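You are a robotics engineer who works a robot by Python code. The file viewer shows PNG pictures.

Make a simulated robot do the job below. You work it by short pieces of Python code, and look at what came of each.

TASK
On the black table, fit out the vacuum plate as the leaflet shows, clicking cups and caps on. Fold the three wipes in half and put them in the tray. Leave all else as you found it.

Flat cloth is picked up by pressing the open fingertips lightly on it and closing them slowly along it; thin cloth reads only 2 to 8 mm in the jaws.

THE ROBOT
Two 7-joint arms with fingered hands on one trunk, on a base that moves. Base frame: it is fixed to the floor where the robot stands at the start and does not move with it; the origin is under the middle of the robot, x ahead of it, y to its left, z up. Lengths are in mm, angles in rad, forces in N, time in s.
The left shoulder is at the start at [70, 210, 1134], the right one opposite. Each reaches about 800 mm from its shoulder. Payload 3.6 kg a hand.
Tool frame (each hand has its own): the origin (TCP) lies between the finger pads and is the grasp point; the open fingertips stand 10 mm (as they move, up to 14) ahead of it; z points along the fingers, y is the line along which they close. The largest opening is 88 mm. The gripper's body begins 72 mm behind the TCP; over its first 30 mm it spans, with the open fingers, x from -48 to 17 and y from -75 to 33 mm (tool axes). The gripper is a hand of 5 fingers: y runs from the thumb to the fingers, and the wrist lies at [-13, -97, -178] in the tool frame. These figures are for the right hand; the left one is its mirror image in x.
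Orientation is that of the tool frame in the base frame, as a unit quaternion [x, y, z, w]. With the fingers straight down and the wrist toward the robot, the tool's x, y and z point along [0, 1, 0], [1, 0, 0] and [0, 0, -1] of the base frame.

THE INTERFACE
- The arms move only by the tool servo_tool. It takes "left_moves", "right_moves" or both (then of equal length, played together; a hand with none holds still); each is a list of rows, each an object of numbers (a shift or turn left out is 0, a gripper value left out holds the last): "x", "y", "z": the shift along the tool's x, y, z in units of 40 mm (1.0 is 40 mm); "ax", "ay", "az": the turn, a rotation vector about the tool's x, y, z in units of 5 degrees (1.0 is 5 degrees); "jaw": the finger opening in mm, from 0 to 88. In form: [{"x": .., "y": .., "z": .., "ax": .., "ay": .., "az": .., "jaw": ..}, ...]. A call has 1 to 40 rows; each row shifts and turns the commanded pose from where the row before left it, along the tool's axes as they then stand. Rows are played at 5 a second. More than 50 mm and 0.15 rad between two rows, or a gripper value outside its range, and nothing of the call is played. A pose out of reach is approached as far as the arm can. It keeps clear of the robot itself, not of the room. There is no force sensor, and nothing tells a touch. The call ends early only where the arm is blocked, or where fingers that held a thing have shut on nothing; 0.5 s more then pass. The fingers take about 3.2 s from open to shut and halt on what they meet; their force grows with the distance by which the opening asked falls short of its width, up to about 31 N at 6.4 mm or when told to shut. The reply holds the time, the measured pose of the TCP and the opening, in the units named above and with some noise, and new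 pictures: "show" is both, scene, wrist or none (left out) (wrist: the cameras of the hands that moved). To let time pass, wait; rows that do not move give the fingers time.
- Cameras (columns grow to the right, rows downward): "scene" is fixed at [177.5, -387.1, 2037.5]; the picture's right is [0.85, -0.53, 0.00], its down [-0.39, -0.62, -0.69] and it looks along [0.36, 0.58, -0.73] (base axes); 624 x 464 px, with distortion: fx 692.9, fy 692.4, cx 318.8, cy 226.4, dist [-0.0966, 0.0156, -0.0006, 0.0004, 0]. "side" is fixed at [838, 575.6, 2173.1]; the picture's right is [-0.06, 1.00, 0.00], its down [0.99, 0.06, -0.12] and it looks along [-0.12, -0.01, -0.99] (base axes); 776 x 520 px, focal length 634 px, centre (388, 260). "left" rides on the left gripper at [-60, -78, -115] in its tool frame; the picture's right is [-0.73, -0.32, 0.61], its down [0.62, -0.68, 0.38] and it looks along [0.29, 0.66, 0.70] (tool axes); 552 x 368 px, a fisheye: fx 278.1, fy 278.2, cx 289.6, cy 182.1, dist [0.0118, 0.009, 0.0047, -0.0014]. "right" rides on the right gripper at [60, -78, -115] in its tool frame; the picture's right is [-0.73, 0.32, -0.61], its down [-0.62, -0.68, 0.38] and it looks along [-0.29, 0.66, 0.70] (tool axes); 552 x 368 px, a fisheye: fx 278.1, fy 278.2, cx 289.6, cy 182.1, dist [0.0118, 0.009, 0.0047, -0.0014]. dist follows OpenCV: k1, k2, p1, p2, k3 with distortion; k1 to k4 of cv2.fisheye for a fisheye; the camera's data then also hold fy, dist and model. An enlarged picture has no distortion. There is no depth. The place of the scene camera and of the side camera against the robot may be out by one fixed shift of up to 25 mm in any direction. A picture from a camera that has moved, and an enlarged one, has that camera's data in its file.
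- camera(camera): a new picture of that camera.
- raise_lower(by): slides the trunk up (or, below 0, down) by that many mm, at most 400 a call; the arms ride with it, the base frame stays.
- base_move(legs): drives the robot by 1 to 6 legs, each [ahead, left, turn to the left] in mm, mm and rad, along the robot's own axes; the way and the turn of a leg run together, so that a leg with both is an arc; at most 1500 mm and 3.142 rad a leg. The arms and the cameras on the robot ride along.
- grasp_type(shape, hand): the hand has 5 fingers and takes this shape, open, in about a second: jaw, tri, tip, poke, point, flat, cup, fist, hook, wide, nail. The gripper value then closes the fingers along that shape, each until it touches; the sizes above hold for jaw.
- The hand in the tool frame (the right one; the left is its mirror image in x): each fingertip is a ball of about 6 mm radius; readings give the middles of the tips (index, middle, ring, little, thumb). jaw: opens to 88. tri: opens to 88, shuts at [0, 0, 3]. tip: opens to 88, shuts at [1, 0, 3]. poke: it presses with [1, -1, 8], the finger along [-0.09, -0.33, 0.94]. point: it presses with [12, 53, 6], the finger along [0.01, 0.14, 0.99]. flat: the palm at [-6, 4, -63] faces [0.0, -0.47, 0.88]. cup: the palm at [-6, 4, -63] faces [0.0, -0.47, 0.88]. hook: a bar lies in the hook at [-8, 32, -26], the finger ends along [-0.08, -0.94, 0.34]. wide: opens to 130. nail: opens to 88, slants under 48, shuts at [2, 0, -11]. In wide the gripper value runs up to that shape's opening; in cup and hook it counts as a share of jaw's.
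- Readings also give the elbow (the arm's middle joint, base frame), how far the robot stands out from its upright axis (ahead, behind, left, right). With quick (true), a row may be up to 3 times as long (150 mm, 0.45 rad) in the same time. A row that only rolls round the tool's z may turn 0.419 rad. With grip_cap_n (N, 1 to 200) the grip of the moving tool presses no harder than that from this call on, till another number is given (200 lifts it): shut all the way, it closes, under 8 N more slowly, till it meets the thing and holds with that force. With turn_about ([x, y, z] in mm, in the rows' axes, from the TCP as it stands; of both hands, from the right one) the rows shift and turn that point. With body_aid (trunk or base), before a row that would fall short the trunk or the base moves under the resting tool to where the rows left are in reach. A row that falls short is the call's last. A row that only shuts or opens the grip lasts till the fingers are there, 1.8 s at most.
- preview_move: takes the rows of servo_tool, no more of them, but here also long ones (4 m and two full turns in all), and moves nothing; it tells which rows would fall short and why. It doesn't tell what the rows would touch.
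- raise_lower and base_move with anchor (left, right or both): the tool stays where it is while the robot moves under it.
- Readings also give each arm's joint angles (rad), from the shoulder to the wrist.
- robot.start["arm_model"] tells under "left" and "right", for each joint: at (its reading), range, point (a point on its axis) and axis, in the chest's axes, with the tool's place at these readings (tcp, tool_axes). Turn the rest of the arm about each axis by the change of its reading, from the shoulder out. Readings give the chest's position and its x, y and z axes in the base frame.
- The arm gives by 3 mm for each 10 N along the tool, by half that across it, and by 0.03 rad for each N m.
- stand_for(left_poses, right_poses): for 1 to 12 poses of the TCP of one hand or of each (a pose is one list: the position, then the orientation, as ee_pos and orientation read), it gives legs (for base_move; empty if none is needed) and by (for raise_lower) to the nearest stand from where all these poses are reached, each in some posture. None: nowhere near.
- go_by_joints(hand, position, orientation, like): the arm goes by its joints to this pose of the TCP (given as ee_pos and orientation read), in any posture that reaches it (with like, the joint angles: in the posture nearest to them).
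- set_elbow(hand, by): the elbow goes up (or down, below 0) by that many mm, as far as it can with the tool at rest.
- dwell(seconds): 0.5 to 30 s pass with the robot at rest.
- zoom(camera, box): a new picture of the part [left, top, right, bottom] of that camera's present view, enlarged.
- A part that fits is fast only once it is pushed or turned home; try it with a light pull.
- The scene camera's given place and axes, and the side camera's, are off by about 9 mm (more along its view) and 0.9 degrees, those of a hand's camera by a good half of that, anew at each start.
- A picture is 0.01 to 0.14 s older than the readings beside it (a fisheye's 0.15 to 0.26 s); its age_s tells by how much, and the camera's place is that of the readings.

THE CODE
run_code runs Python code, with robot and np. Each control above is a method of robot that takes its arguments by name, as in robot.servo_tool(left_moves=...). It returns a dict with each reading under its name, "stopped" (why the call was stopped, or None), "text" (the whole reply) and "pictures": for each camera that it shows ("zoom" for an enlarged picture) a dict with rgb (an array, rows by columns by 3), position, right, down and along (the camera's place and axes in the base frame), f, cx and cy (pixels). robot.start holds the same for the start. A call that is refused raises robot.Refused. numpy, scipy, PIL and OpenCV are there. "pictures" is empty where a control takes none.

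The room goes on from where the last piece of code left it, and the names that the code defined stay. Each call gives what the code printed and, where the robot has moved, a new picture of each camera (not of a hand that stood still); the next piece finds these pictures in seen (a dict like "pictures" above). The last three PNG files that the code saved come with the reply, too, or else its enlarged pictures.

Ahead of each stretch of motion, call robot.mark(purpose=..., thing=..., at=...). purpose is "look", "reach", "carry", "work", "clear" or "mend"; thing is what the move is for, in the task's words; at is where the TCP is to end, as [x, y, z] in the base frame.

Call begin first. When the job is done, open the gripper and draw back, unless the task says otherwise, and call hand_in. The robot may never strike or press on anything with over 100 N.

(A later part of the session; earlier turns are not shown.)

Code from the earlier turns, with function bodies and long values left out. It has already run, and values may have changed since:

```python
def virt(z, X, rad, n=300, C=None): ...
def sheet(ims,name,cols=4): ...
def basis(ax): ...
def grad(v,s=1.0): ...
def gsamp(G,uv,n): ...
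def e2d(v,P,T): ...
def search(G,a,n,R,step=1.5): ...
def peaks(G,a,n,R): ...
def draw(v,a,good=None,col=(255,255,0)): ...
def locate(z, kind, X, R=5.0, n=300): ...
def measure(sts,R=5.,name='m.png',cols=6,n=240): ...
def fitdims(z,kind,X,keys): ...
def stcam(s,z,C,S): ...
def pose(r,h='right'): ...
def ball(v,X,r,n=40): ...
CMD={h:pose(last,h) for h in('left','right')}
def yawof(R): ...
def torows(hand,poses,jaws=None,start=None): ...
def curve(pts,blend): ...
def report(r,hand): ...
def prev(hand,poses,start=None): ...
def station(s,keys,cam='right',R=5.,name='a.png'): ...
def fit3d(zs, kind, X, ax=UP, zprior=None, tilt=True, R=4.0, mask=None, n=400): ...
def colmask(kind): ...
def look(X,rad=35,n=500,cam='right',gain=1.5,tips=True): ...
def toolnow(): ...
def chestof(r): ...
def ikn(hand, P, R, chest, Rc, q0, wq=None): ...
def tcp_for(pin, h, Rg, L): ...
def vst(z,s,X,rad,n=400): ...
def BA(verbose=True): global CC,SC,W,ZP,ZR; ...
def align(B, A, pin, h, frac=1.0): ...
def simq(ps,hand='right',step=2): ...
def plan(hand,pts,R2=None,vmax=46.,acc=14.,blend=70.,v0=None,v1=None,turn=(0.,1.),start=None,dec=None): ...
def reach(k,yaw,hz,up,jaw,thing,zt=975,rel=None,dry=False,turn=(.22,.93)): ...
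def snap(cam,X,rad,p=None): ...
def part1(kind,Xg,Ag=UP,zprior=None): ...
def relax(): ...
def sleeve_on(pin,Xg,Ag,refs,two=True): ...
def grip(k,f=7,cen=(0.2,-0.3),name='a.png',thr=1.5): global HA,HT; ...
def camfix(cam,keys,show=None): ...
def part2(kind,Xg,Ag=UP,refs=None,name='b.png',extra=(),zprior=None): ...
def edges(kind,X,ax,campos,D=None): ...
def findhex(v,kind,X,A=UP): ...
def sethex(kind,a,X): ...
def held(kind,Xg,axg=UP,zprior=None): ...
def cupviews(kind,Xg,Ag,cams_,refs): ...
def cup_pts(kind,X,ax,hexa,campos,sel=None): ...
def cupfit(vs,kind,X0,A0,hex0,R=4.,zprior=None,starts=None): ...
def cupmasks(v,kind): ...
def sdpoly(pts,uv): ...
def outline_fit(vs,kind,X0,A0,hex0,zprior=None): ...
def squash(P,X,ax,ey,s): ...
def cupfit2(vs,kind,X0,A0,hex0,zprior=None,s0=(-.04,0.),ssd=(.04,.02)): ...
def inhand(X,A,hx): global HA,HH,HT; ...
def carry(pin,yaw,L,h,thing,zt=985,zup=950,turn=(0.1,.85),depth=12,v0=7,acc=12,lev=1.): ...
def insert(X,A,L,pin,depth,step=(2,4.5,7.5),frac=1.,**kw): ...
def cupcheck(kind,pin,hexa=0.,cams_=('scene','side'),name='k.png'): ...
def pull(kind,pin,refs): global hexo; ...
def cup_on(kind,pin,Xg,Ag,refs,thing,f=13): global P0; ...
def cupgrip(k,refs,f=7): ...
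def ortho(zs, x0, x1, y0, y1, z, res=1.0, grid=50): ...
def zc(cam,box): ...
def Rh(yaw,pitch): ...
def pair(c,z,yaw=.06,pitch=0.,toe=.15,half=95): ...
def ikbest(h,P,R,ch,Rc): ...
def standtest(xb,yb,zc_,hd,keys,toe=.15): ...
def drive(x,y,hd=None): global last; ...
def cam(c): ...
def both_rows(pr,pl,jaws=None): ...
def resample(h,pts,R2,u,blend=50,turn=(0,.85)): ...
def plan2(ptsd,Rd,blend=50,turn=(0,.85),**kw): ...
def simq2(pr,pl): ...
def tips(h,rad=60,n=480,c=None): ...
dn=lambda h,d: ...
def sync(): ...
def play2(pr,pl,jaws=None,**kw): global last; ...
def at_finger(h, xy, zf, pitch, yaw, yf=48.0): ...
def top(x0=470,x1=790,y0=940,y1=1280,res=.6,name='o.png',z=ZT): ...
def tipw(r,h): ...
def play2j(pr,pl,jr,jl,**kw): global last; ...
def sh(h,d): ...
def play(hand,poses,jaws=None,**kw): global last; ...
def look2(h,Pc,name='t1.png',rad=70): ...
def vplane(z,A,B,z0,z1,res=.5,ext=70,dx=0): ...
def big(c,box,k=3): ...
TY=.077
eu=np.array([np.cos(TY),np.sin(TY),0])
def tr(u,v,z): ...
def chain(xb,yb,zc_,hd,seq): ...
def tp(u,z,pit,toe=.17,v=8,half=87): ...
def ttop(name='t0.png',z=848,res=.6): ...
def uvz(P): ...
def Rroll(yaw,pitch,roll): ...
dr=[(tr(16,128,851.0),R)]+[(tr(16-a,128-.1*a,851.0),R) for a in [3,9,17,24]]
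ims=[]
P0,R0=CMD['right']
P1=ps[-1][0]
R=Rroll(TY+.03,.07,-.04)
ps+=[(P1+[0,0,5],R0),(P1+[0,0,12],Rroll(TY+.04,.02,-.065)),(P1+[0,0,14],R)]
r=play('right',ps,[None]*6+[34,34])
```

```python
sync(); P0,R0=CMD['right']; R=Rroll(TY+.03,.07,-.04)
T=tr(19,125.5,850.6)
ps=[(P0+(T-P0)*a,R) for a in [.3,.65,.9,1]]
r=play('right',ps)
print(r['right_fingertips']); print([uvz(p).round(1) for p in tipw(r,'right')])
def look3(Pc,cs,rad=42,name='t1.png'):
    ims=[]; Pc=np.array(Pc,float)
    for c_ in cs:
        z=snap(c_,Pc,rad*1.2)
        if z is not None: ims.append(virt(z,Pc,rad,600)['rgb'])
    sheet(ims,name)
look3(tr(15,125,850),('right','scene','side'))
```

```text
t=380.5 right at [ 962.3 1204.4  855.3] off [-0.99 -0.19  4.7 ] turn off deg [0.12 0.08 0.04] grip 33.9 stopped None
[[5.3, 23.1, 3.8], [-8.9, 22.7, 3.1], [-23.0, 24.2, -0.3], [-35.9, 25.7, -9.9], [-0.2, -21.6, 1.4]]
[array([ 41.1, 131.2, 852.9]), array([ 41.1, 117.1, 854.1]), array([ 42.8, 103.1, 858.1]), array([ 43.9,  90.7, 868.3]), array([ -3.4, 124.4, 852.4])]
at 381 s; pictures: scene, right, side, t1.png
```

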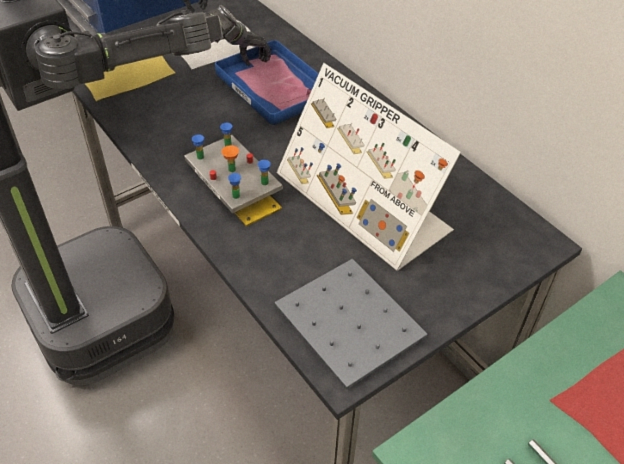

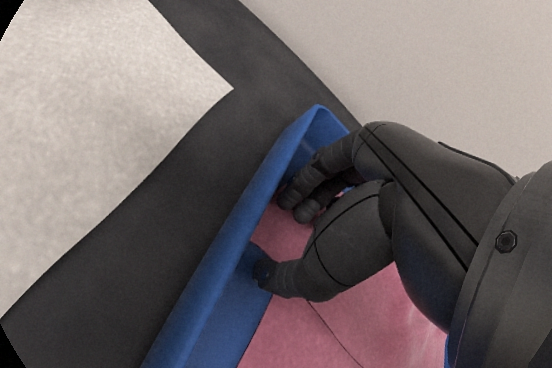

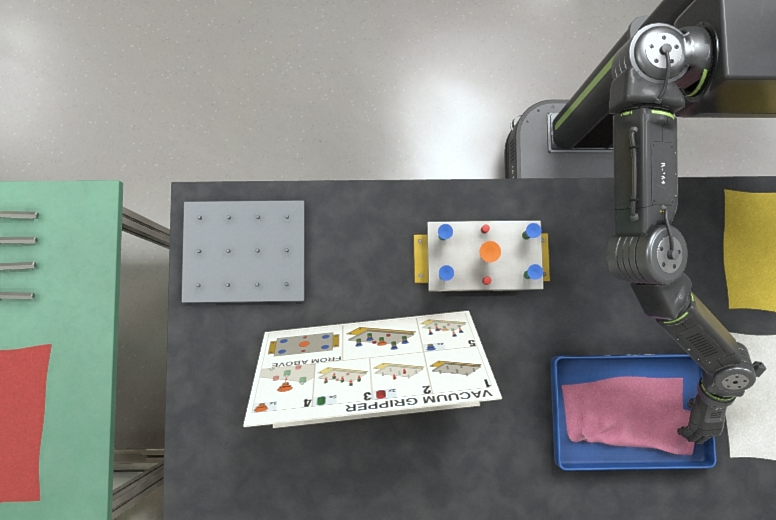

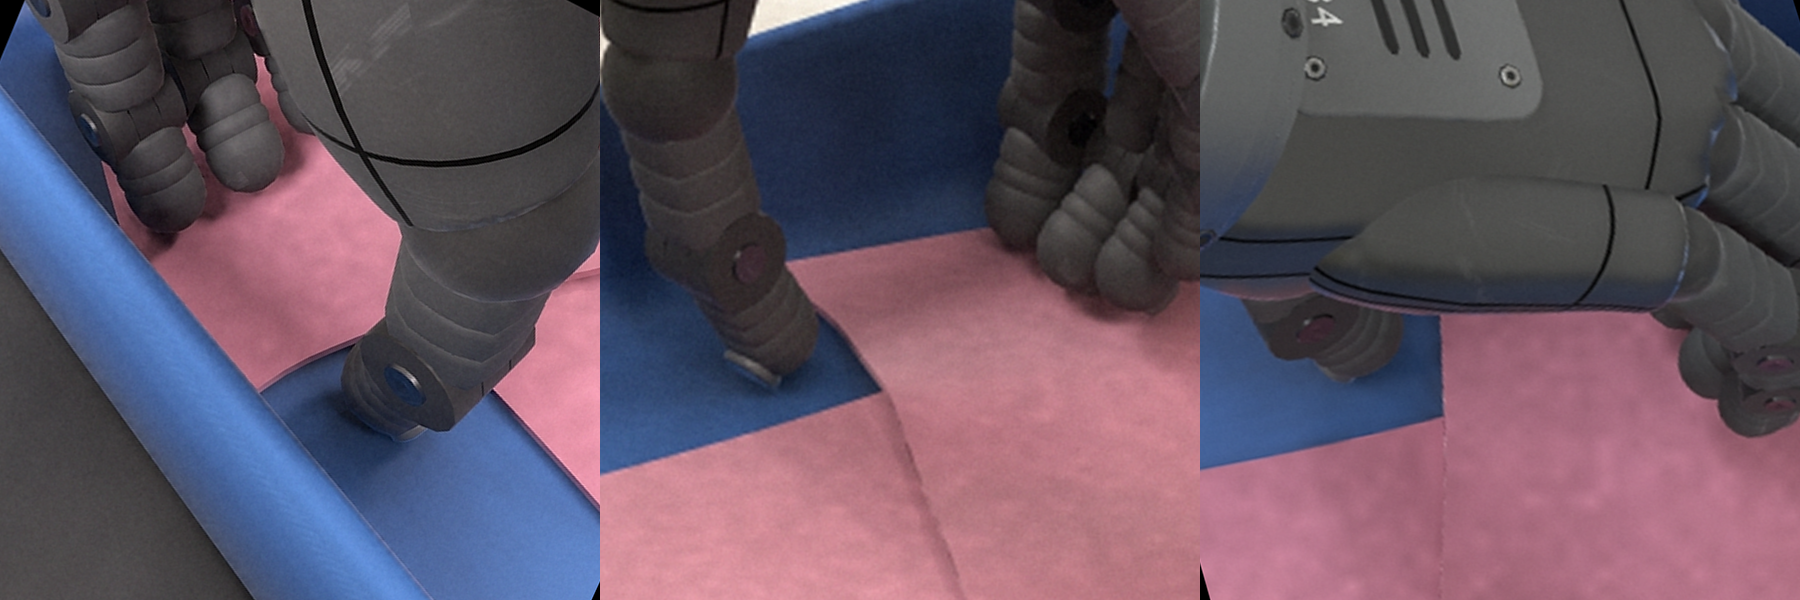

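```python
R=Rroll(TY+.03,.035,-.04)
ps=[(tr(19,125.5,852.3),R),(tr(21,125.5,852.3),R),(tr(23,125.5,852.3),R),(tr(25,125.5,852.3),R),(tr(27,125.5,852.3),R)]
r=play('right',ps,[None,30,26,22,18])
print(r['right_fingertips']); print([uvz(p).round(1) for p in tipw(r,'right')])
look3(tr(25,125,850),('right','scene','side'))
```

```text
t=382.2 right at [ 970.8 1204.5  853.4] off [-0.47 -0.71  1.1 ] turn off deg [-0.08 -0.15 -0.09] grip 13.0 stopped None
[[4.6, 10.2, 2.0], [-9.0, 10.8, 1.8], [-22.9, 9.6, 0.0], [-36.2, 10.2, -10.2], [0.3, -3.9, -0.6]]
[array([ 36.6, 129.7, 851.6]), array([ 37.5, 116.1, 852.4]), array([ 36.7, 102.3, 854.7]), array([ 37.3,  89.4, 865.5]), array([ 22.6, 125. , 853.8])]
at 383 s; pictures: scene, right, side, t1.png
```

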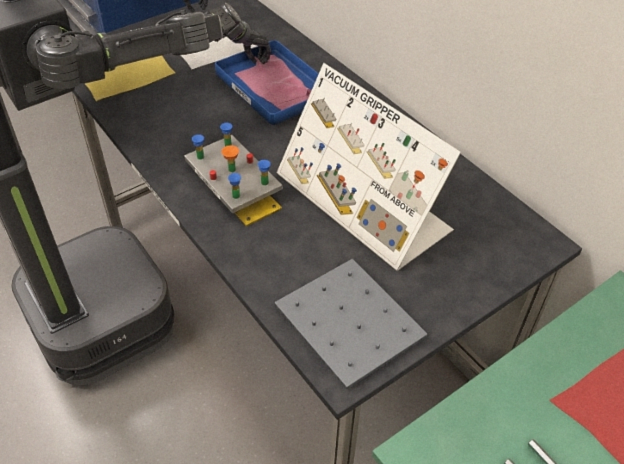

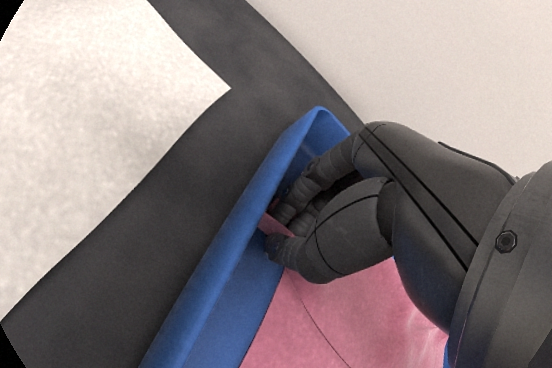

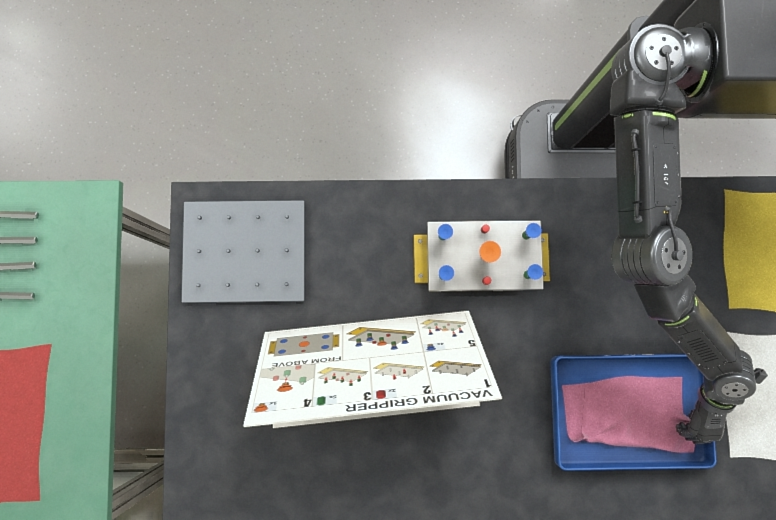

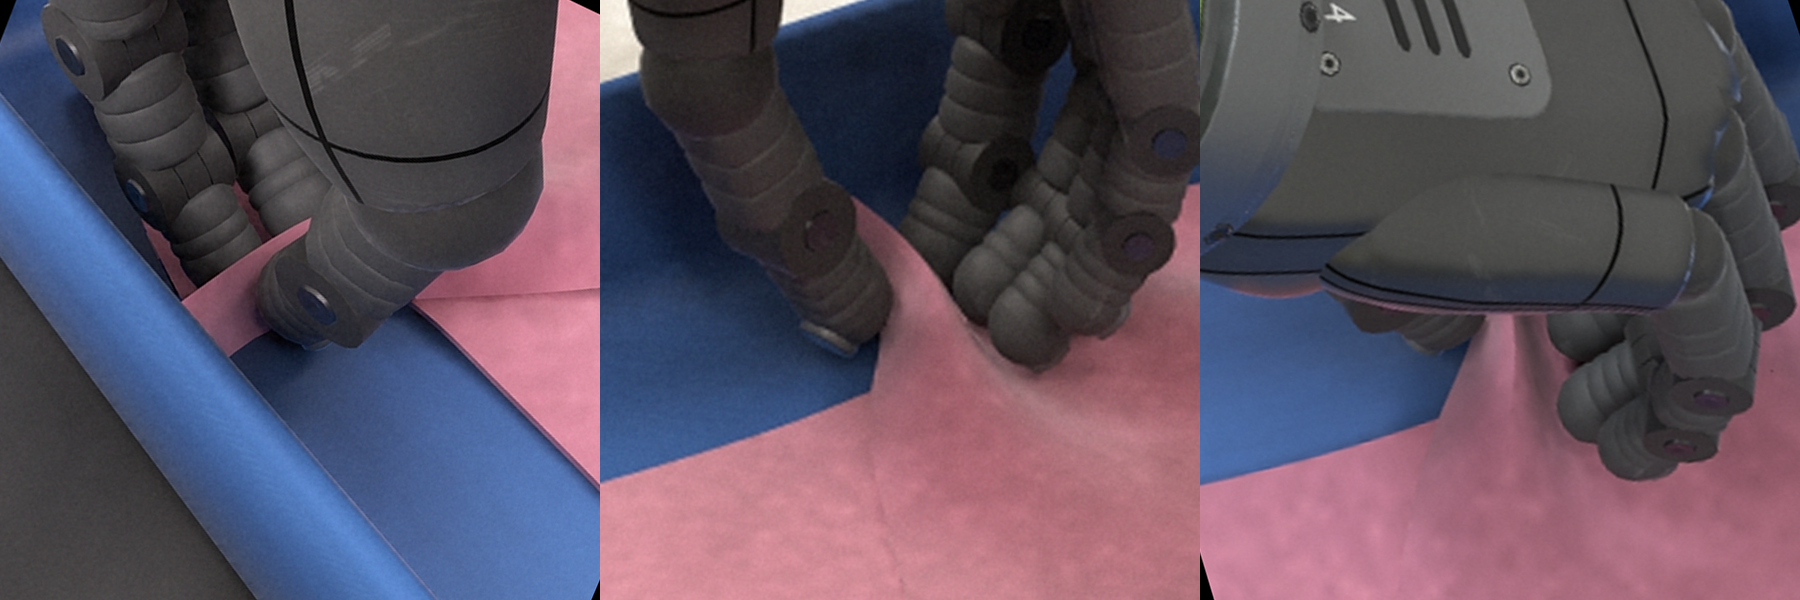

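```python
P0=CMD['right'][0]
r=play('right',[(tr(28,125.5,853.0),R)]*3,0,grip_cap_n=15)
robot.mark(purpose='work',thing='pink wipe',at=tr(-38,99,862).round().tolist())
R2=Rroll(TY+.10,.05,0)
ps=plan('right',[tr(32,123,875),tr(46,112,908),tr(52,104,932)],R2,vmax=12,acc=3,v0=3,v1=4,dec=4,blend=20)
r=play('right',ps)
print(r['right_fingertips'])
ttop(res=.55)
look3(tr(30,60,880),('right','scene'),rad=130)
```

```text
t=383.8 right at [ 972.  1204.5  854. ] off [-0.26 -0.78  1.  ] turn off deg [-0.08 -0.15 -0.09] grip 5.7 stopped None
t=386.2 right at [ 997.2 1184.9  931.5] off [-0.65 -0.79 -0.5 ] turn off deg [-0.48 -0.19 -0.25] grip 5.7 stopped None
[[5.1, 7.5, 1.7], [-8.3, 7.9, 3.3], [-22.3, 3.7, 1.3], [-34.8, 5.8, -9.7], [0.5, -3.5, 0.6]]
at 388 s; pictures: scene, right, side, t0.png, t1.png
```

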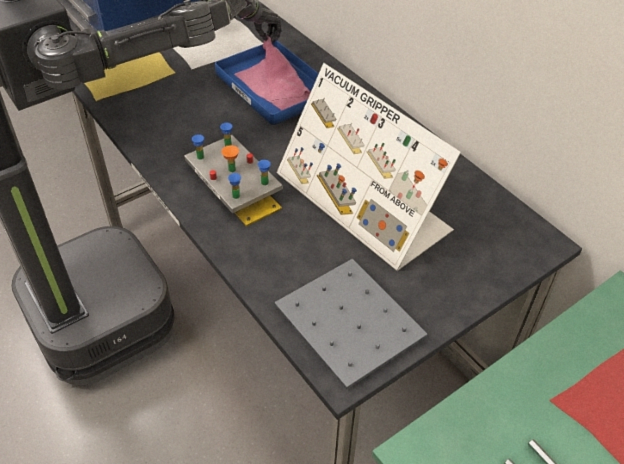

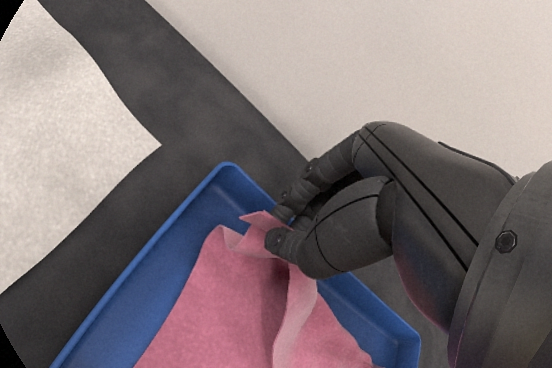

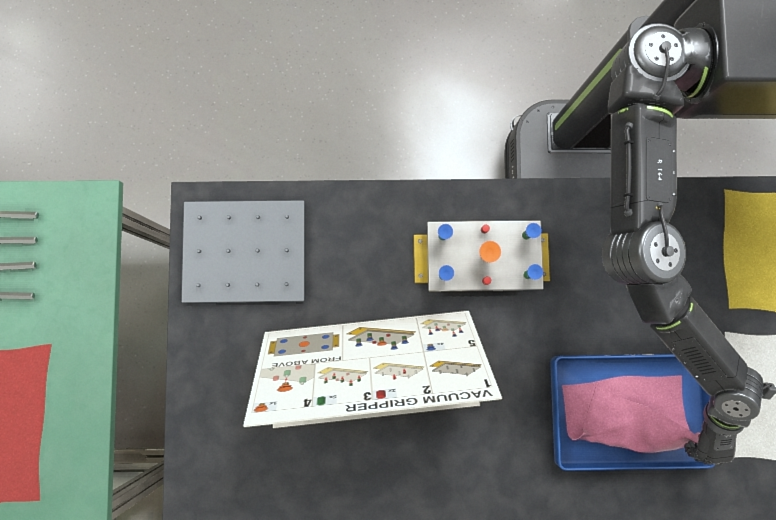

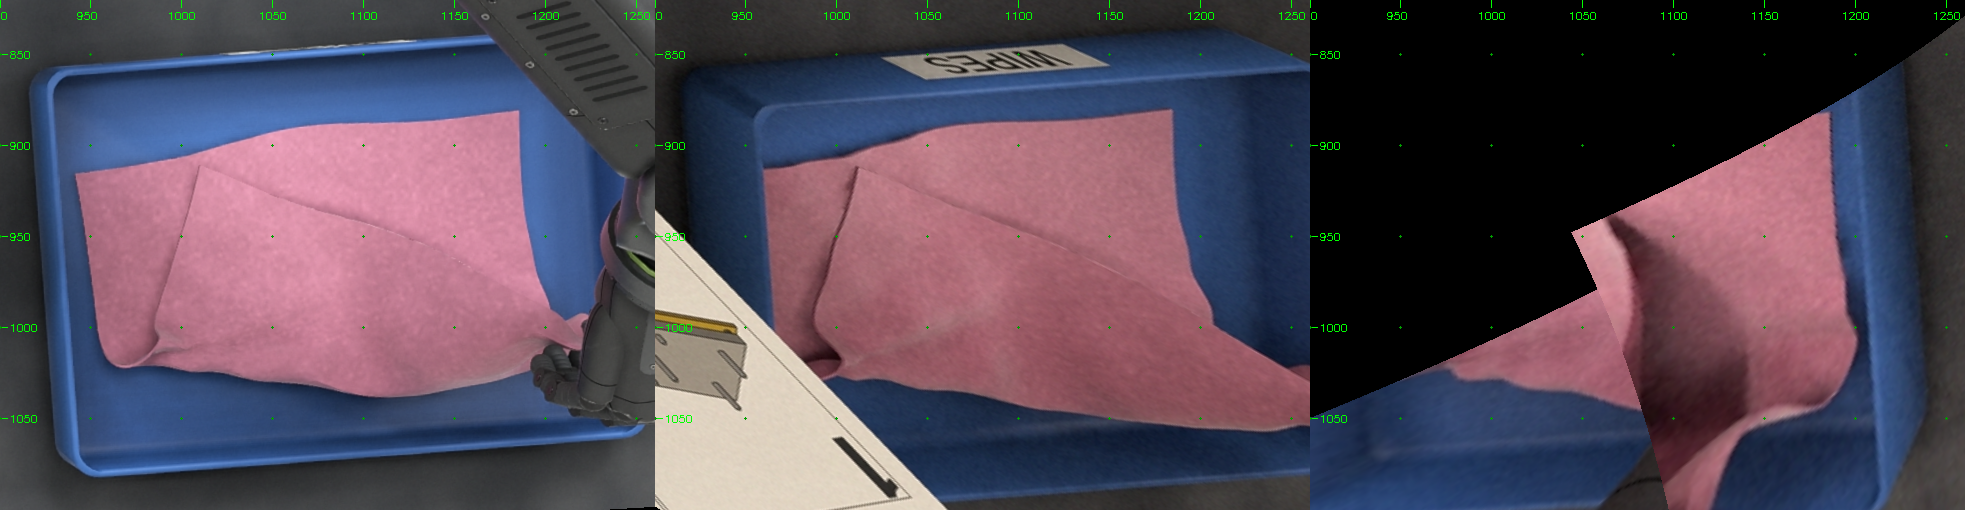

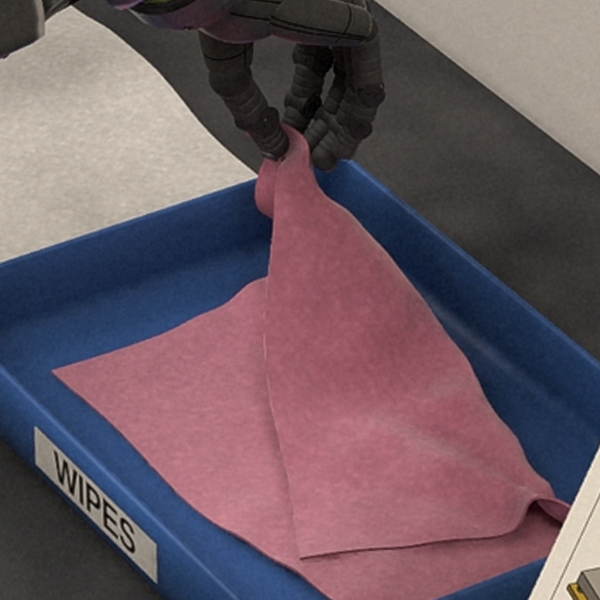

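```python
ps=plan('right',[tr(20,99,924),tr(-20,96,898),tr(-49,96,863)],Rroll(TY+.08,0.,0),vmax=12,acc=4,v0=4,v1=3,dec=3,blend=30)
print(len(ps))
r=play('right',ps)
ttop(res=.55)
look3(tr(-20,60,860),('right','scene'),rad=110)
```

```text
13
t=394.6 right at [ 897.3 1168.7  862.5] off [-0.46 -1.25 -0.5 ] turn off deg [-0.4  -0.11 -0.07] grip 5.5 stopped None
at 395 s; pictures: scene, right, side, t0.png, t1.png
```

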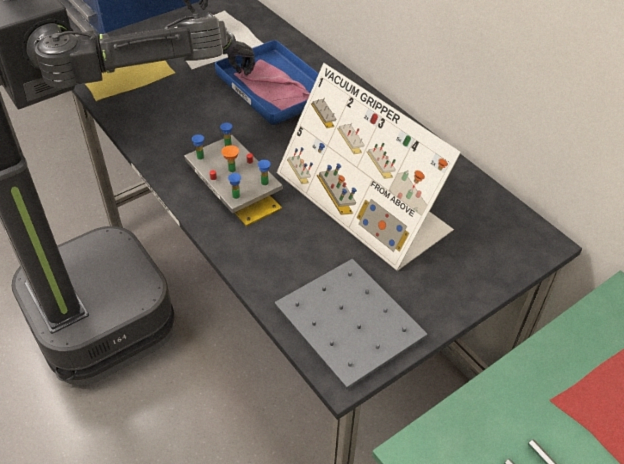

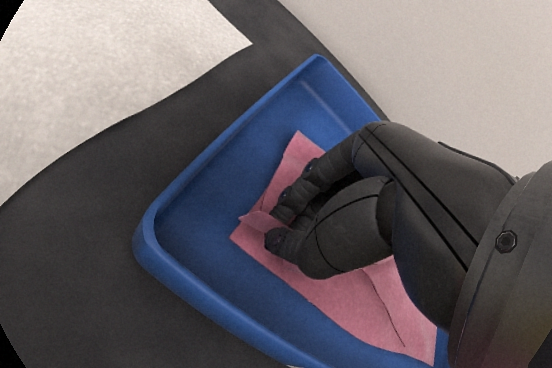

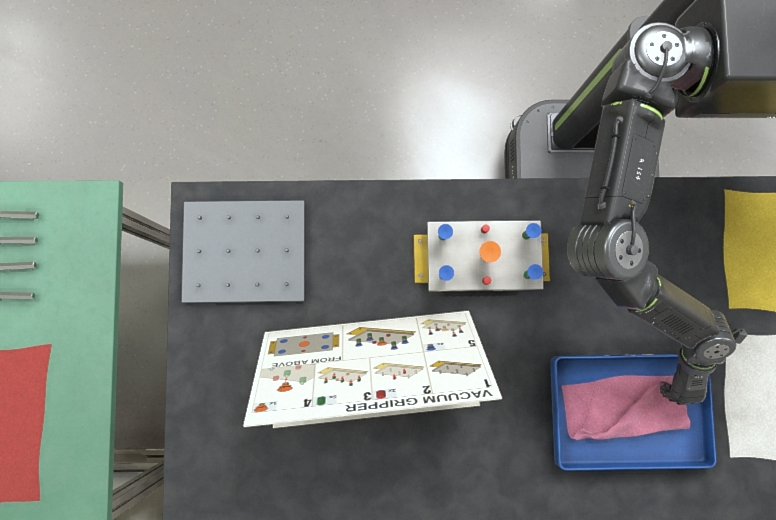

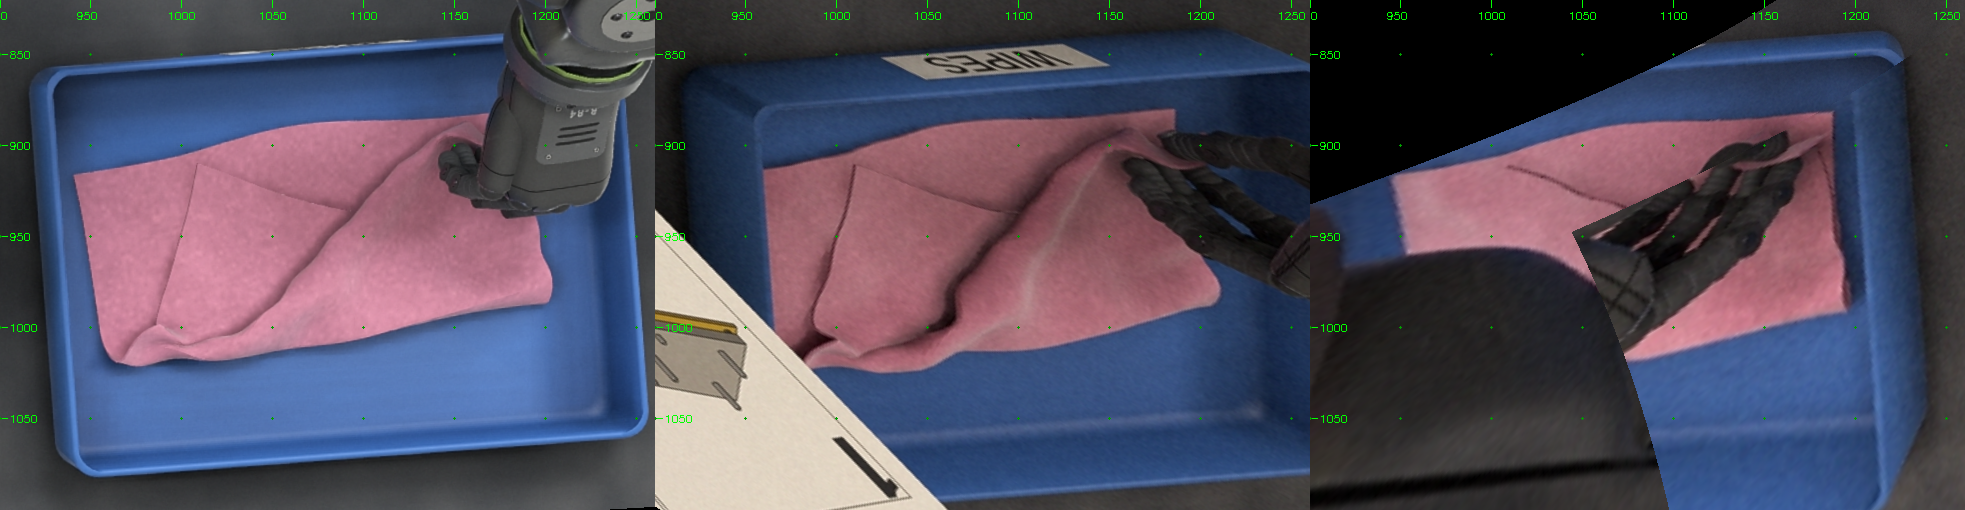

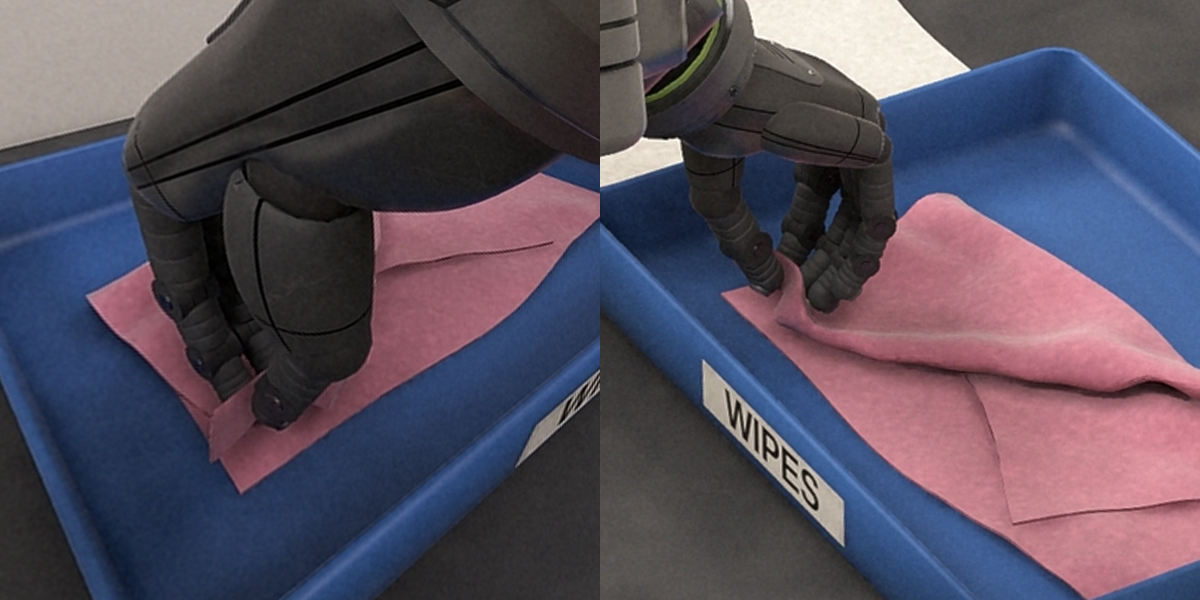

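```python
robot.mark(purpose='mend',thing='pink wipe',at=tr(-18,-52,855).round().tolist())
R0=CMD['right'][1]
ps=[(tr(-52,96,860),R0),(tr(-53,96,859),R0),(tr(-53,96,859),R0),(tr(-53,96,860),R0)]
r=play('right',ps,[None,18,18,18])
Rr=Rroll(TY+.7,-.02,0); Rl=Rh(TY-.2,-.04)
pr=plan('right',[tr(-50,90,900),tr(-18,-52,905),tr(-18,-52,856)],Rr,vmax=36,acc=7,v1=3,dec=6,blend=35,turn=(.1,.8))
pl=plan('left',[tr(-28,100,930),tr(-28,95,856)],Rl,vmax=36,acc=5,v1=3,dec=5,blend=50,turn=(0,.8))
n=max(len(pr),len(pl)); print(len(pr),len(pl))
pl=[CMD['left']]*(n-len(pl))+pl; pr=pr+[pr[-1]]*(n-len(pr))
print([int(np.linalg.norm(a[0]-b[0])) for a,b in zip(pr,pl)]); simq2(pr,pl)
ttop(res=.55)
```

```text
t=395.8 right at [ 893.  1168.6  859.4] off [-0.77 -1.04 -0.6 ] turn off deg [-0.4  -0.11 -0.07] grip 16.1 stopped None
13 15
[246, 234, 221, 217, 217, 214, 206, 196, 182, 164, 154, 150, 148, 147, 147]
right hand would fall short: row 8, 9, 10 (row 8: joint 7 at its end (1 is at the shoulder); short by 14.0 mm and 0.052 rad; another posture of the arm reaches the last pose; with body_aid the robot looks for a place from which the rows are in reach)
worst miss 23.5 least margin 0.0 least wrist bend 0.37 end [ 1.62  0.63 -2.17  1.35 -1.57  0.37 -3.  ]
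worst miss 0.0 least margin 0.35 least wrist bend 0.95 end [ 1.36  0.1  -1.75  1.11  0.91 -0.95  1.1 ]
at 396 s; pictures: scene, right, side, t0.png
```

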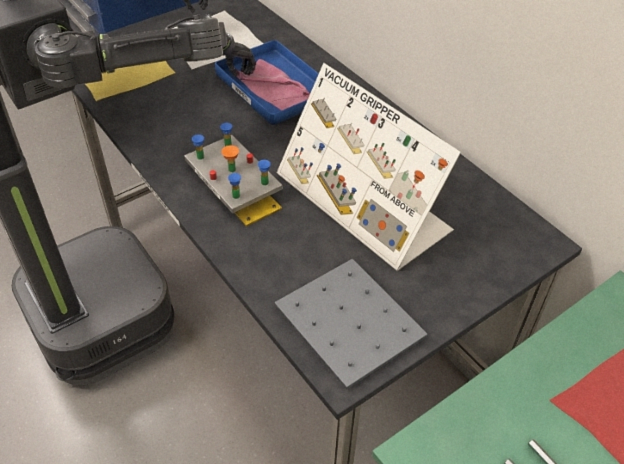

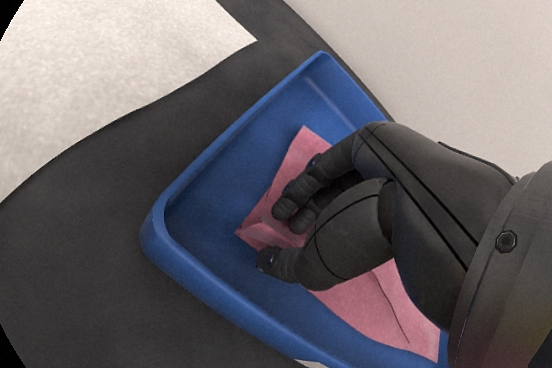

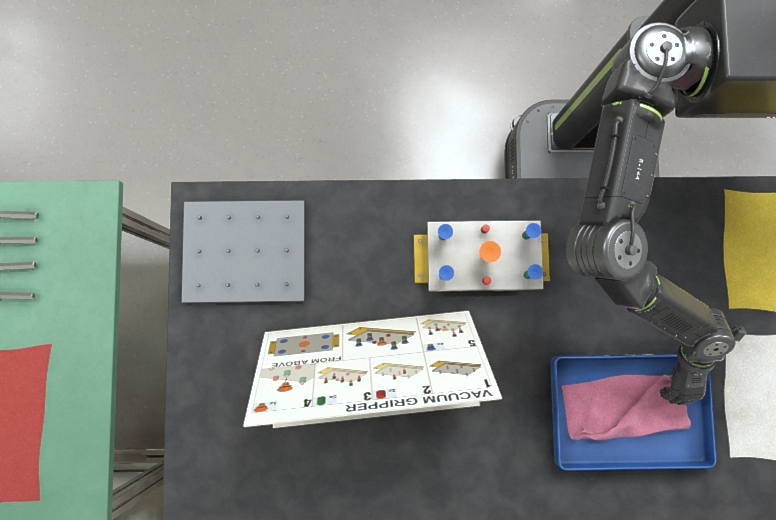

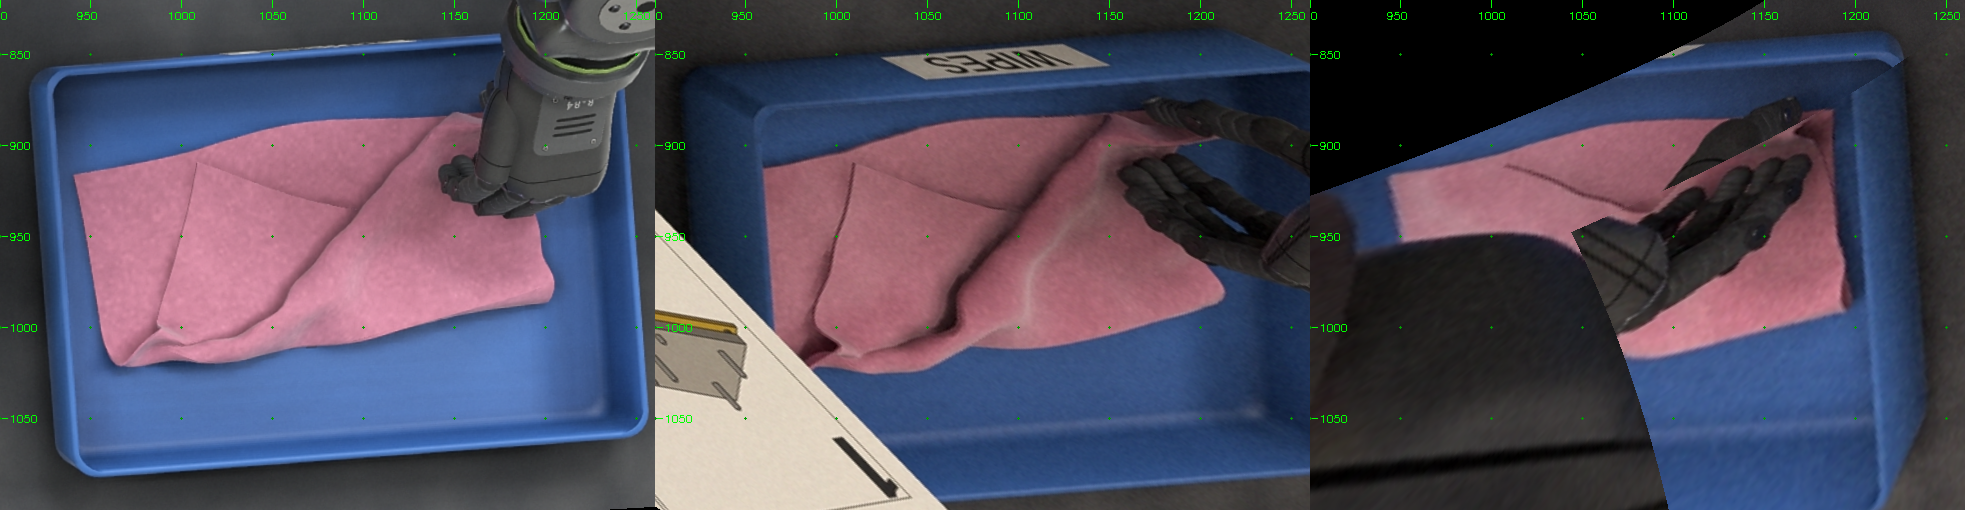

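```python
Rr=Rroll(TY+.17,.02,0); Rl=Rh(TY-.25,-.04)
pr=plan('right',[tr(-50,90,900),tr(-18,-45,905),tr(-18,-45,856)],Rr,vmax=36,acc=7,v1=3,dec=6,blend=35,turn=(.1,.8))
pl=plan('left',[tr(-28,102,930),tr(-28,97,856)],Rl,vmax=36,acc=5,v1=3,dec=5,blend=50,turn=(0,.8))
n=max(len(pr),len(pl)); pl=[CMD['left']]*(n-len(pl))+pl; pr=pr+[pr[-1]]*(n-len(pr))
def camgap(pr,pl): return [int(np.linalg.norm(a[0]+a[1]@[60,-78,-115]-b[0]-b[1]@[-60,-78,-115])) for a,b in zip(pr,pl)]
print(camgap(pr,pl))
ex=[(tr(-18,-45-a,856),Rr) for a in (20,40,62)]
simq2(pr+ex,pl+[pl[-1]]*3)
```

```text
[156, 142, 134, 139, 150, 155, 150, 133, 112, 92, 75, 64, 59, 57, 57]
every row is in reach
worst miss 0.0 least margin 0.42 least wrist bend 0.48 end [ 1.6   0.72 -2.15  1.37 -2.01  0.48 -2.27]
worst miss 0.0 least margin 0.35 least wrist bend 0.95 end [ 1.33  0.13 -1.69  1.12  0.9  -0.95  1.02]
at 396 s; pictures: scene, side
```

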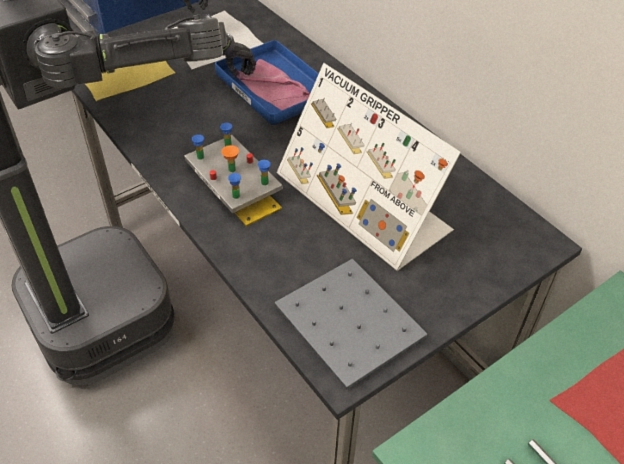

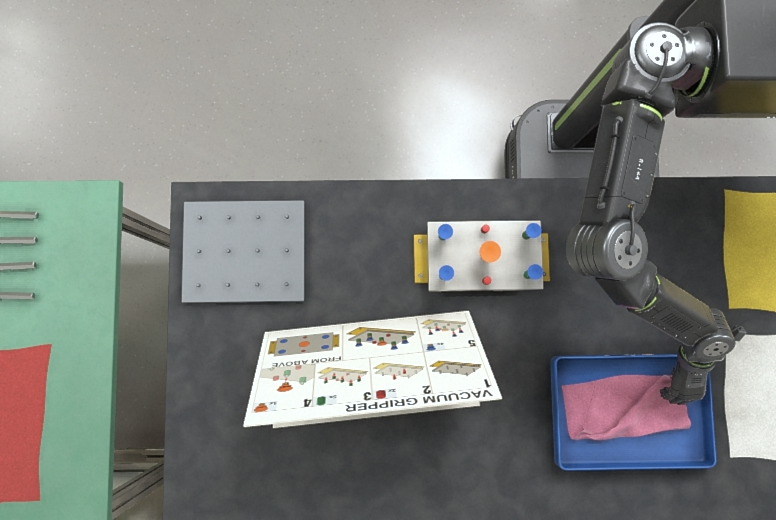

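```python
Rr=Rroll(TY+.17,-.04,0); Rl=Rh(TY-.35,-.04)
pr=plan('right',[tr(-50,90,900),tr(-24,-45,905),tr(-24,-45,853.5)],Rr,vmax=36,acc=7,v1=3,dec=6,blend=35,turn=(.1,.8))
pl=plan('left',[tr(-30,104,930),tr(-30,99,854)],Rl,vmax=36,acc=5,v1=3,dec=5,blend=50,turn=(0,.8))
n=max(len(pr),len(pl)); pl=[CMD['left']]*(n-len(pl))+pl; pr=pr+[pr[-1]]*(n-len(pr)); print(min(camgap(pr,pl)))
r=play2(pr,pl)
offr=pose(r,'right')[0][2]-CMD['right'][0][2]; print(offr)
if not r['stopped'] and .5<offr<4.5:
    r=play('right',[(tr(-24,-45-a,853.5),Rr) for a in (2,6,11,16,21,25)])
ttop(res=.55)
```

```text
67
t=399.4 right at [ 933.2 1029.3  855.5] off [-0.33 -1.99  2.  ] turn off deg [-0.02 -0.17  0.07] grip 17.4 stopped None
t=399.4 left at [ 917.1 1172.7  855.7] off [ 0.63 -1.7   1.7 ] turn off deg [ 0.04 -0.42  0.11] grip 20.7 stopped None
2.0
t=401.3 right at [ 934.9 1005.4  855.8] off [-0.56 -0.96  2.3 ] turn off deg [ 0.07 -0.24  0.23] grip 17.2 stopped None
at 401 s; pictures: scene, right, left, side, t0.png
```

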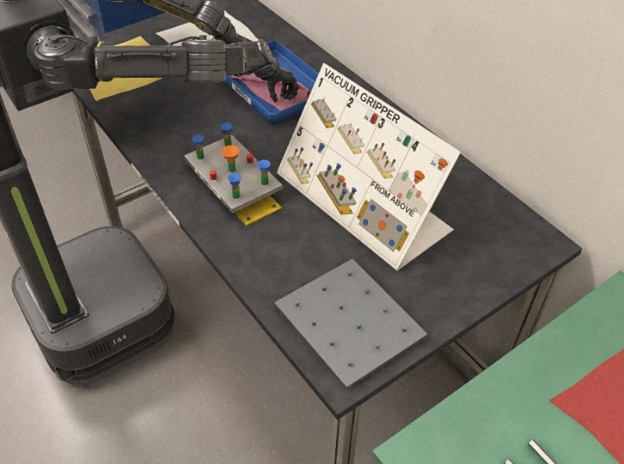

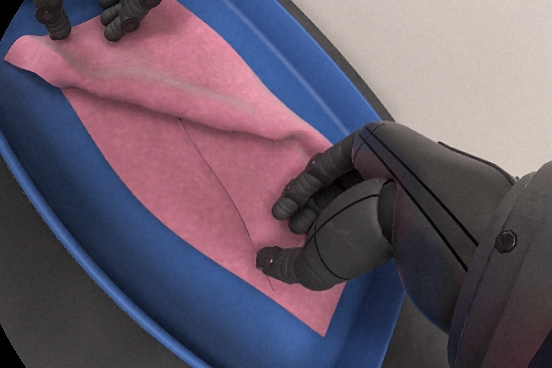

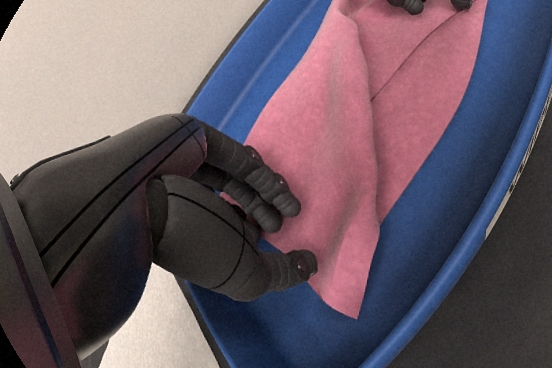

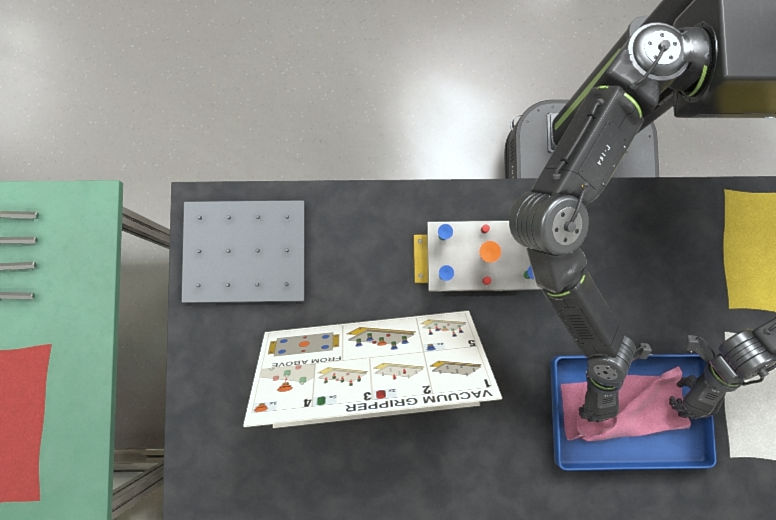

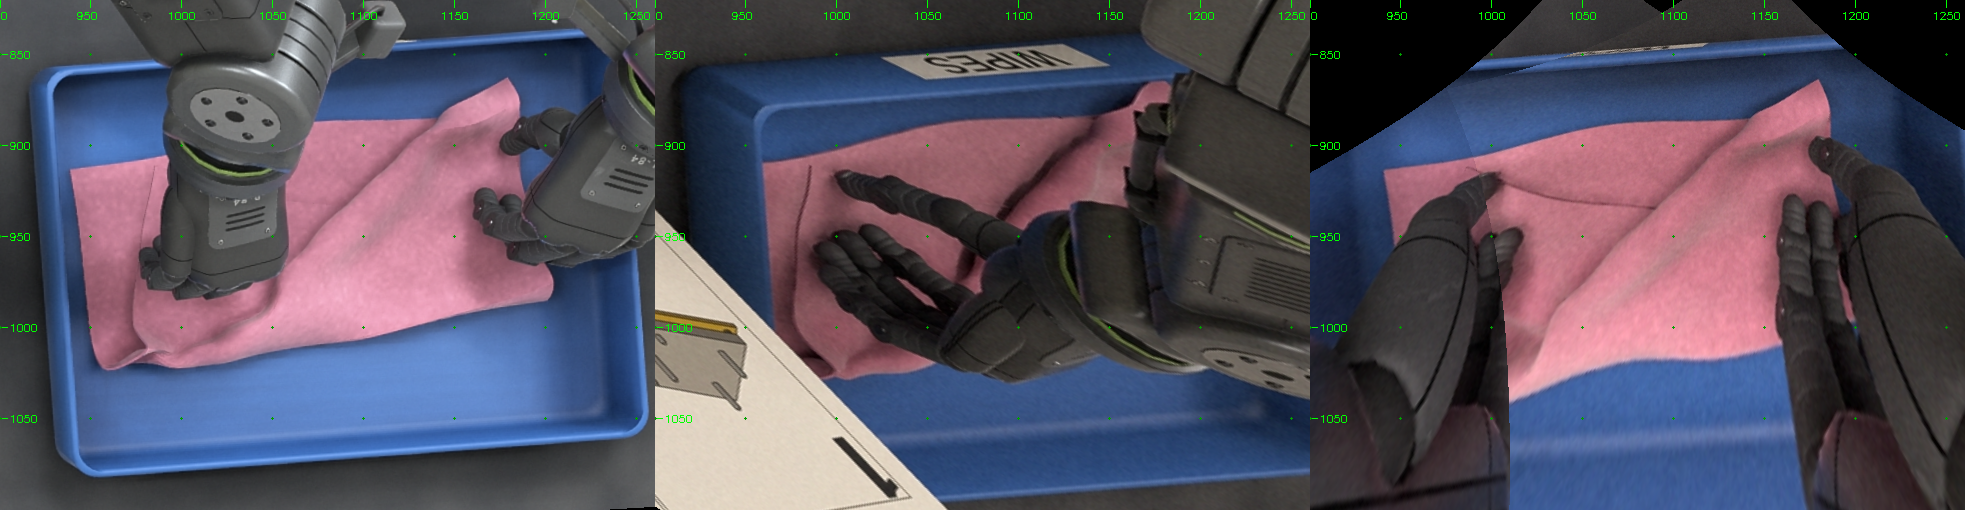

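```python
r=play('right',[(tr(-24-.15*a,-70-a,853.5),Rr) for a in (2,7,13,19,25,30,33,34)])
ttop(res=.55)
```

```text
t=403.6 right at [932.5 971.5 856.1] off [-0.49 -0.57  2.6 ] turn off deg [ 0.07 -0.24  0.23] grip 15.6 stopped None
at 404 s; pictures: scene, right, side, t0.png
```

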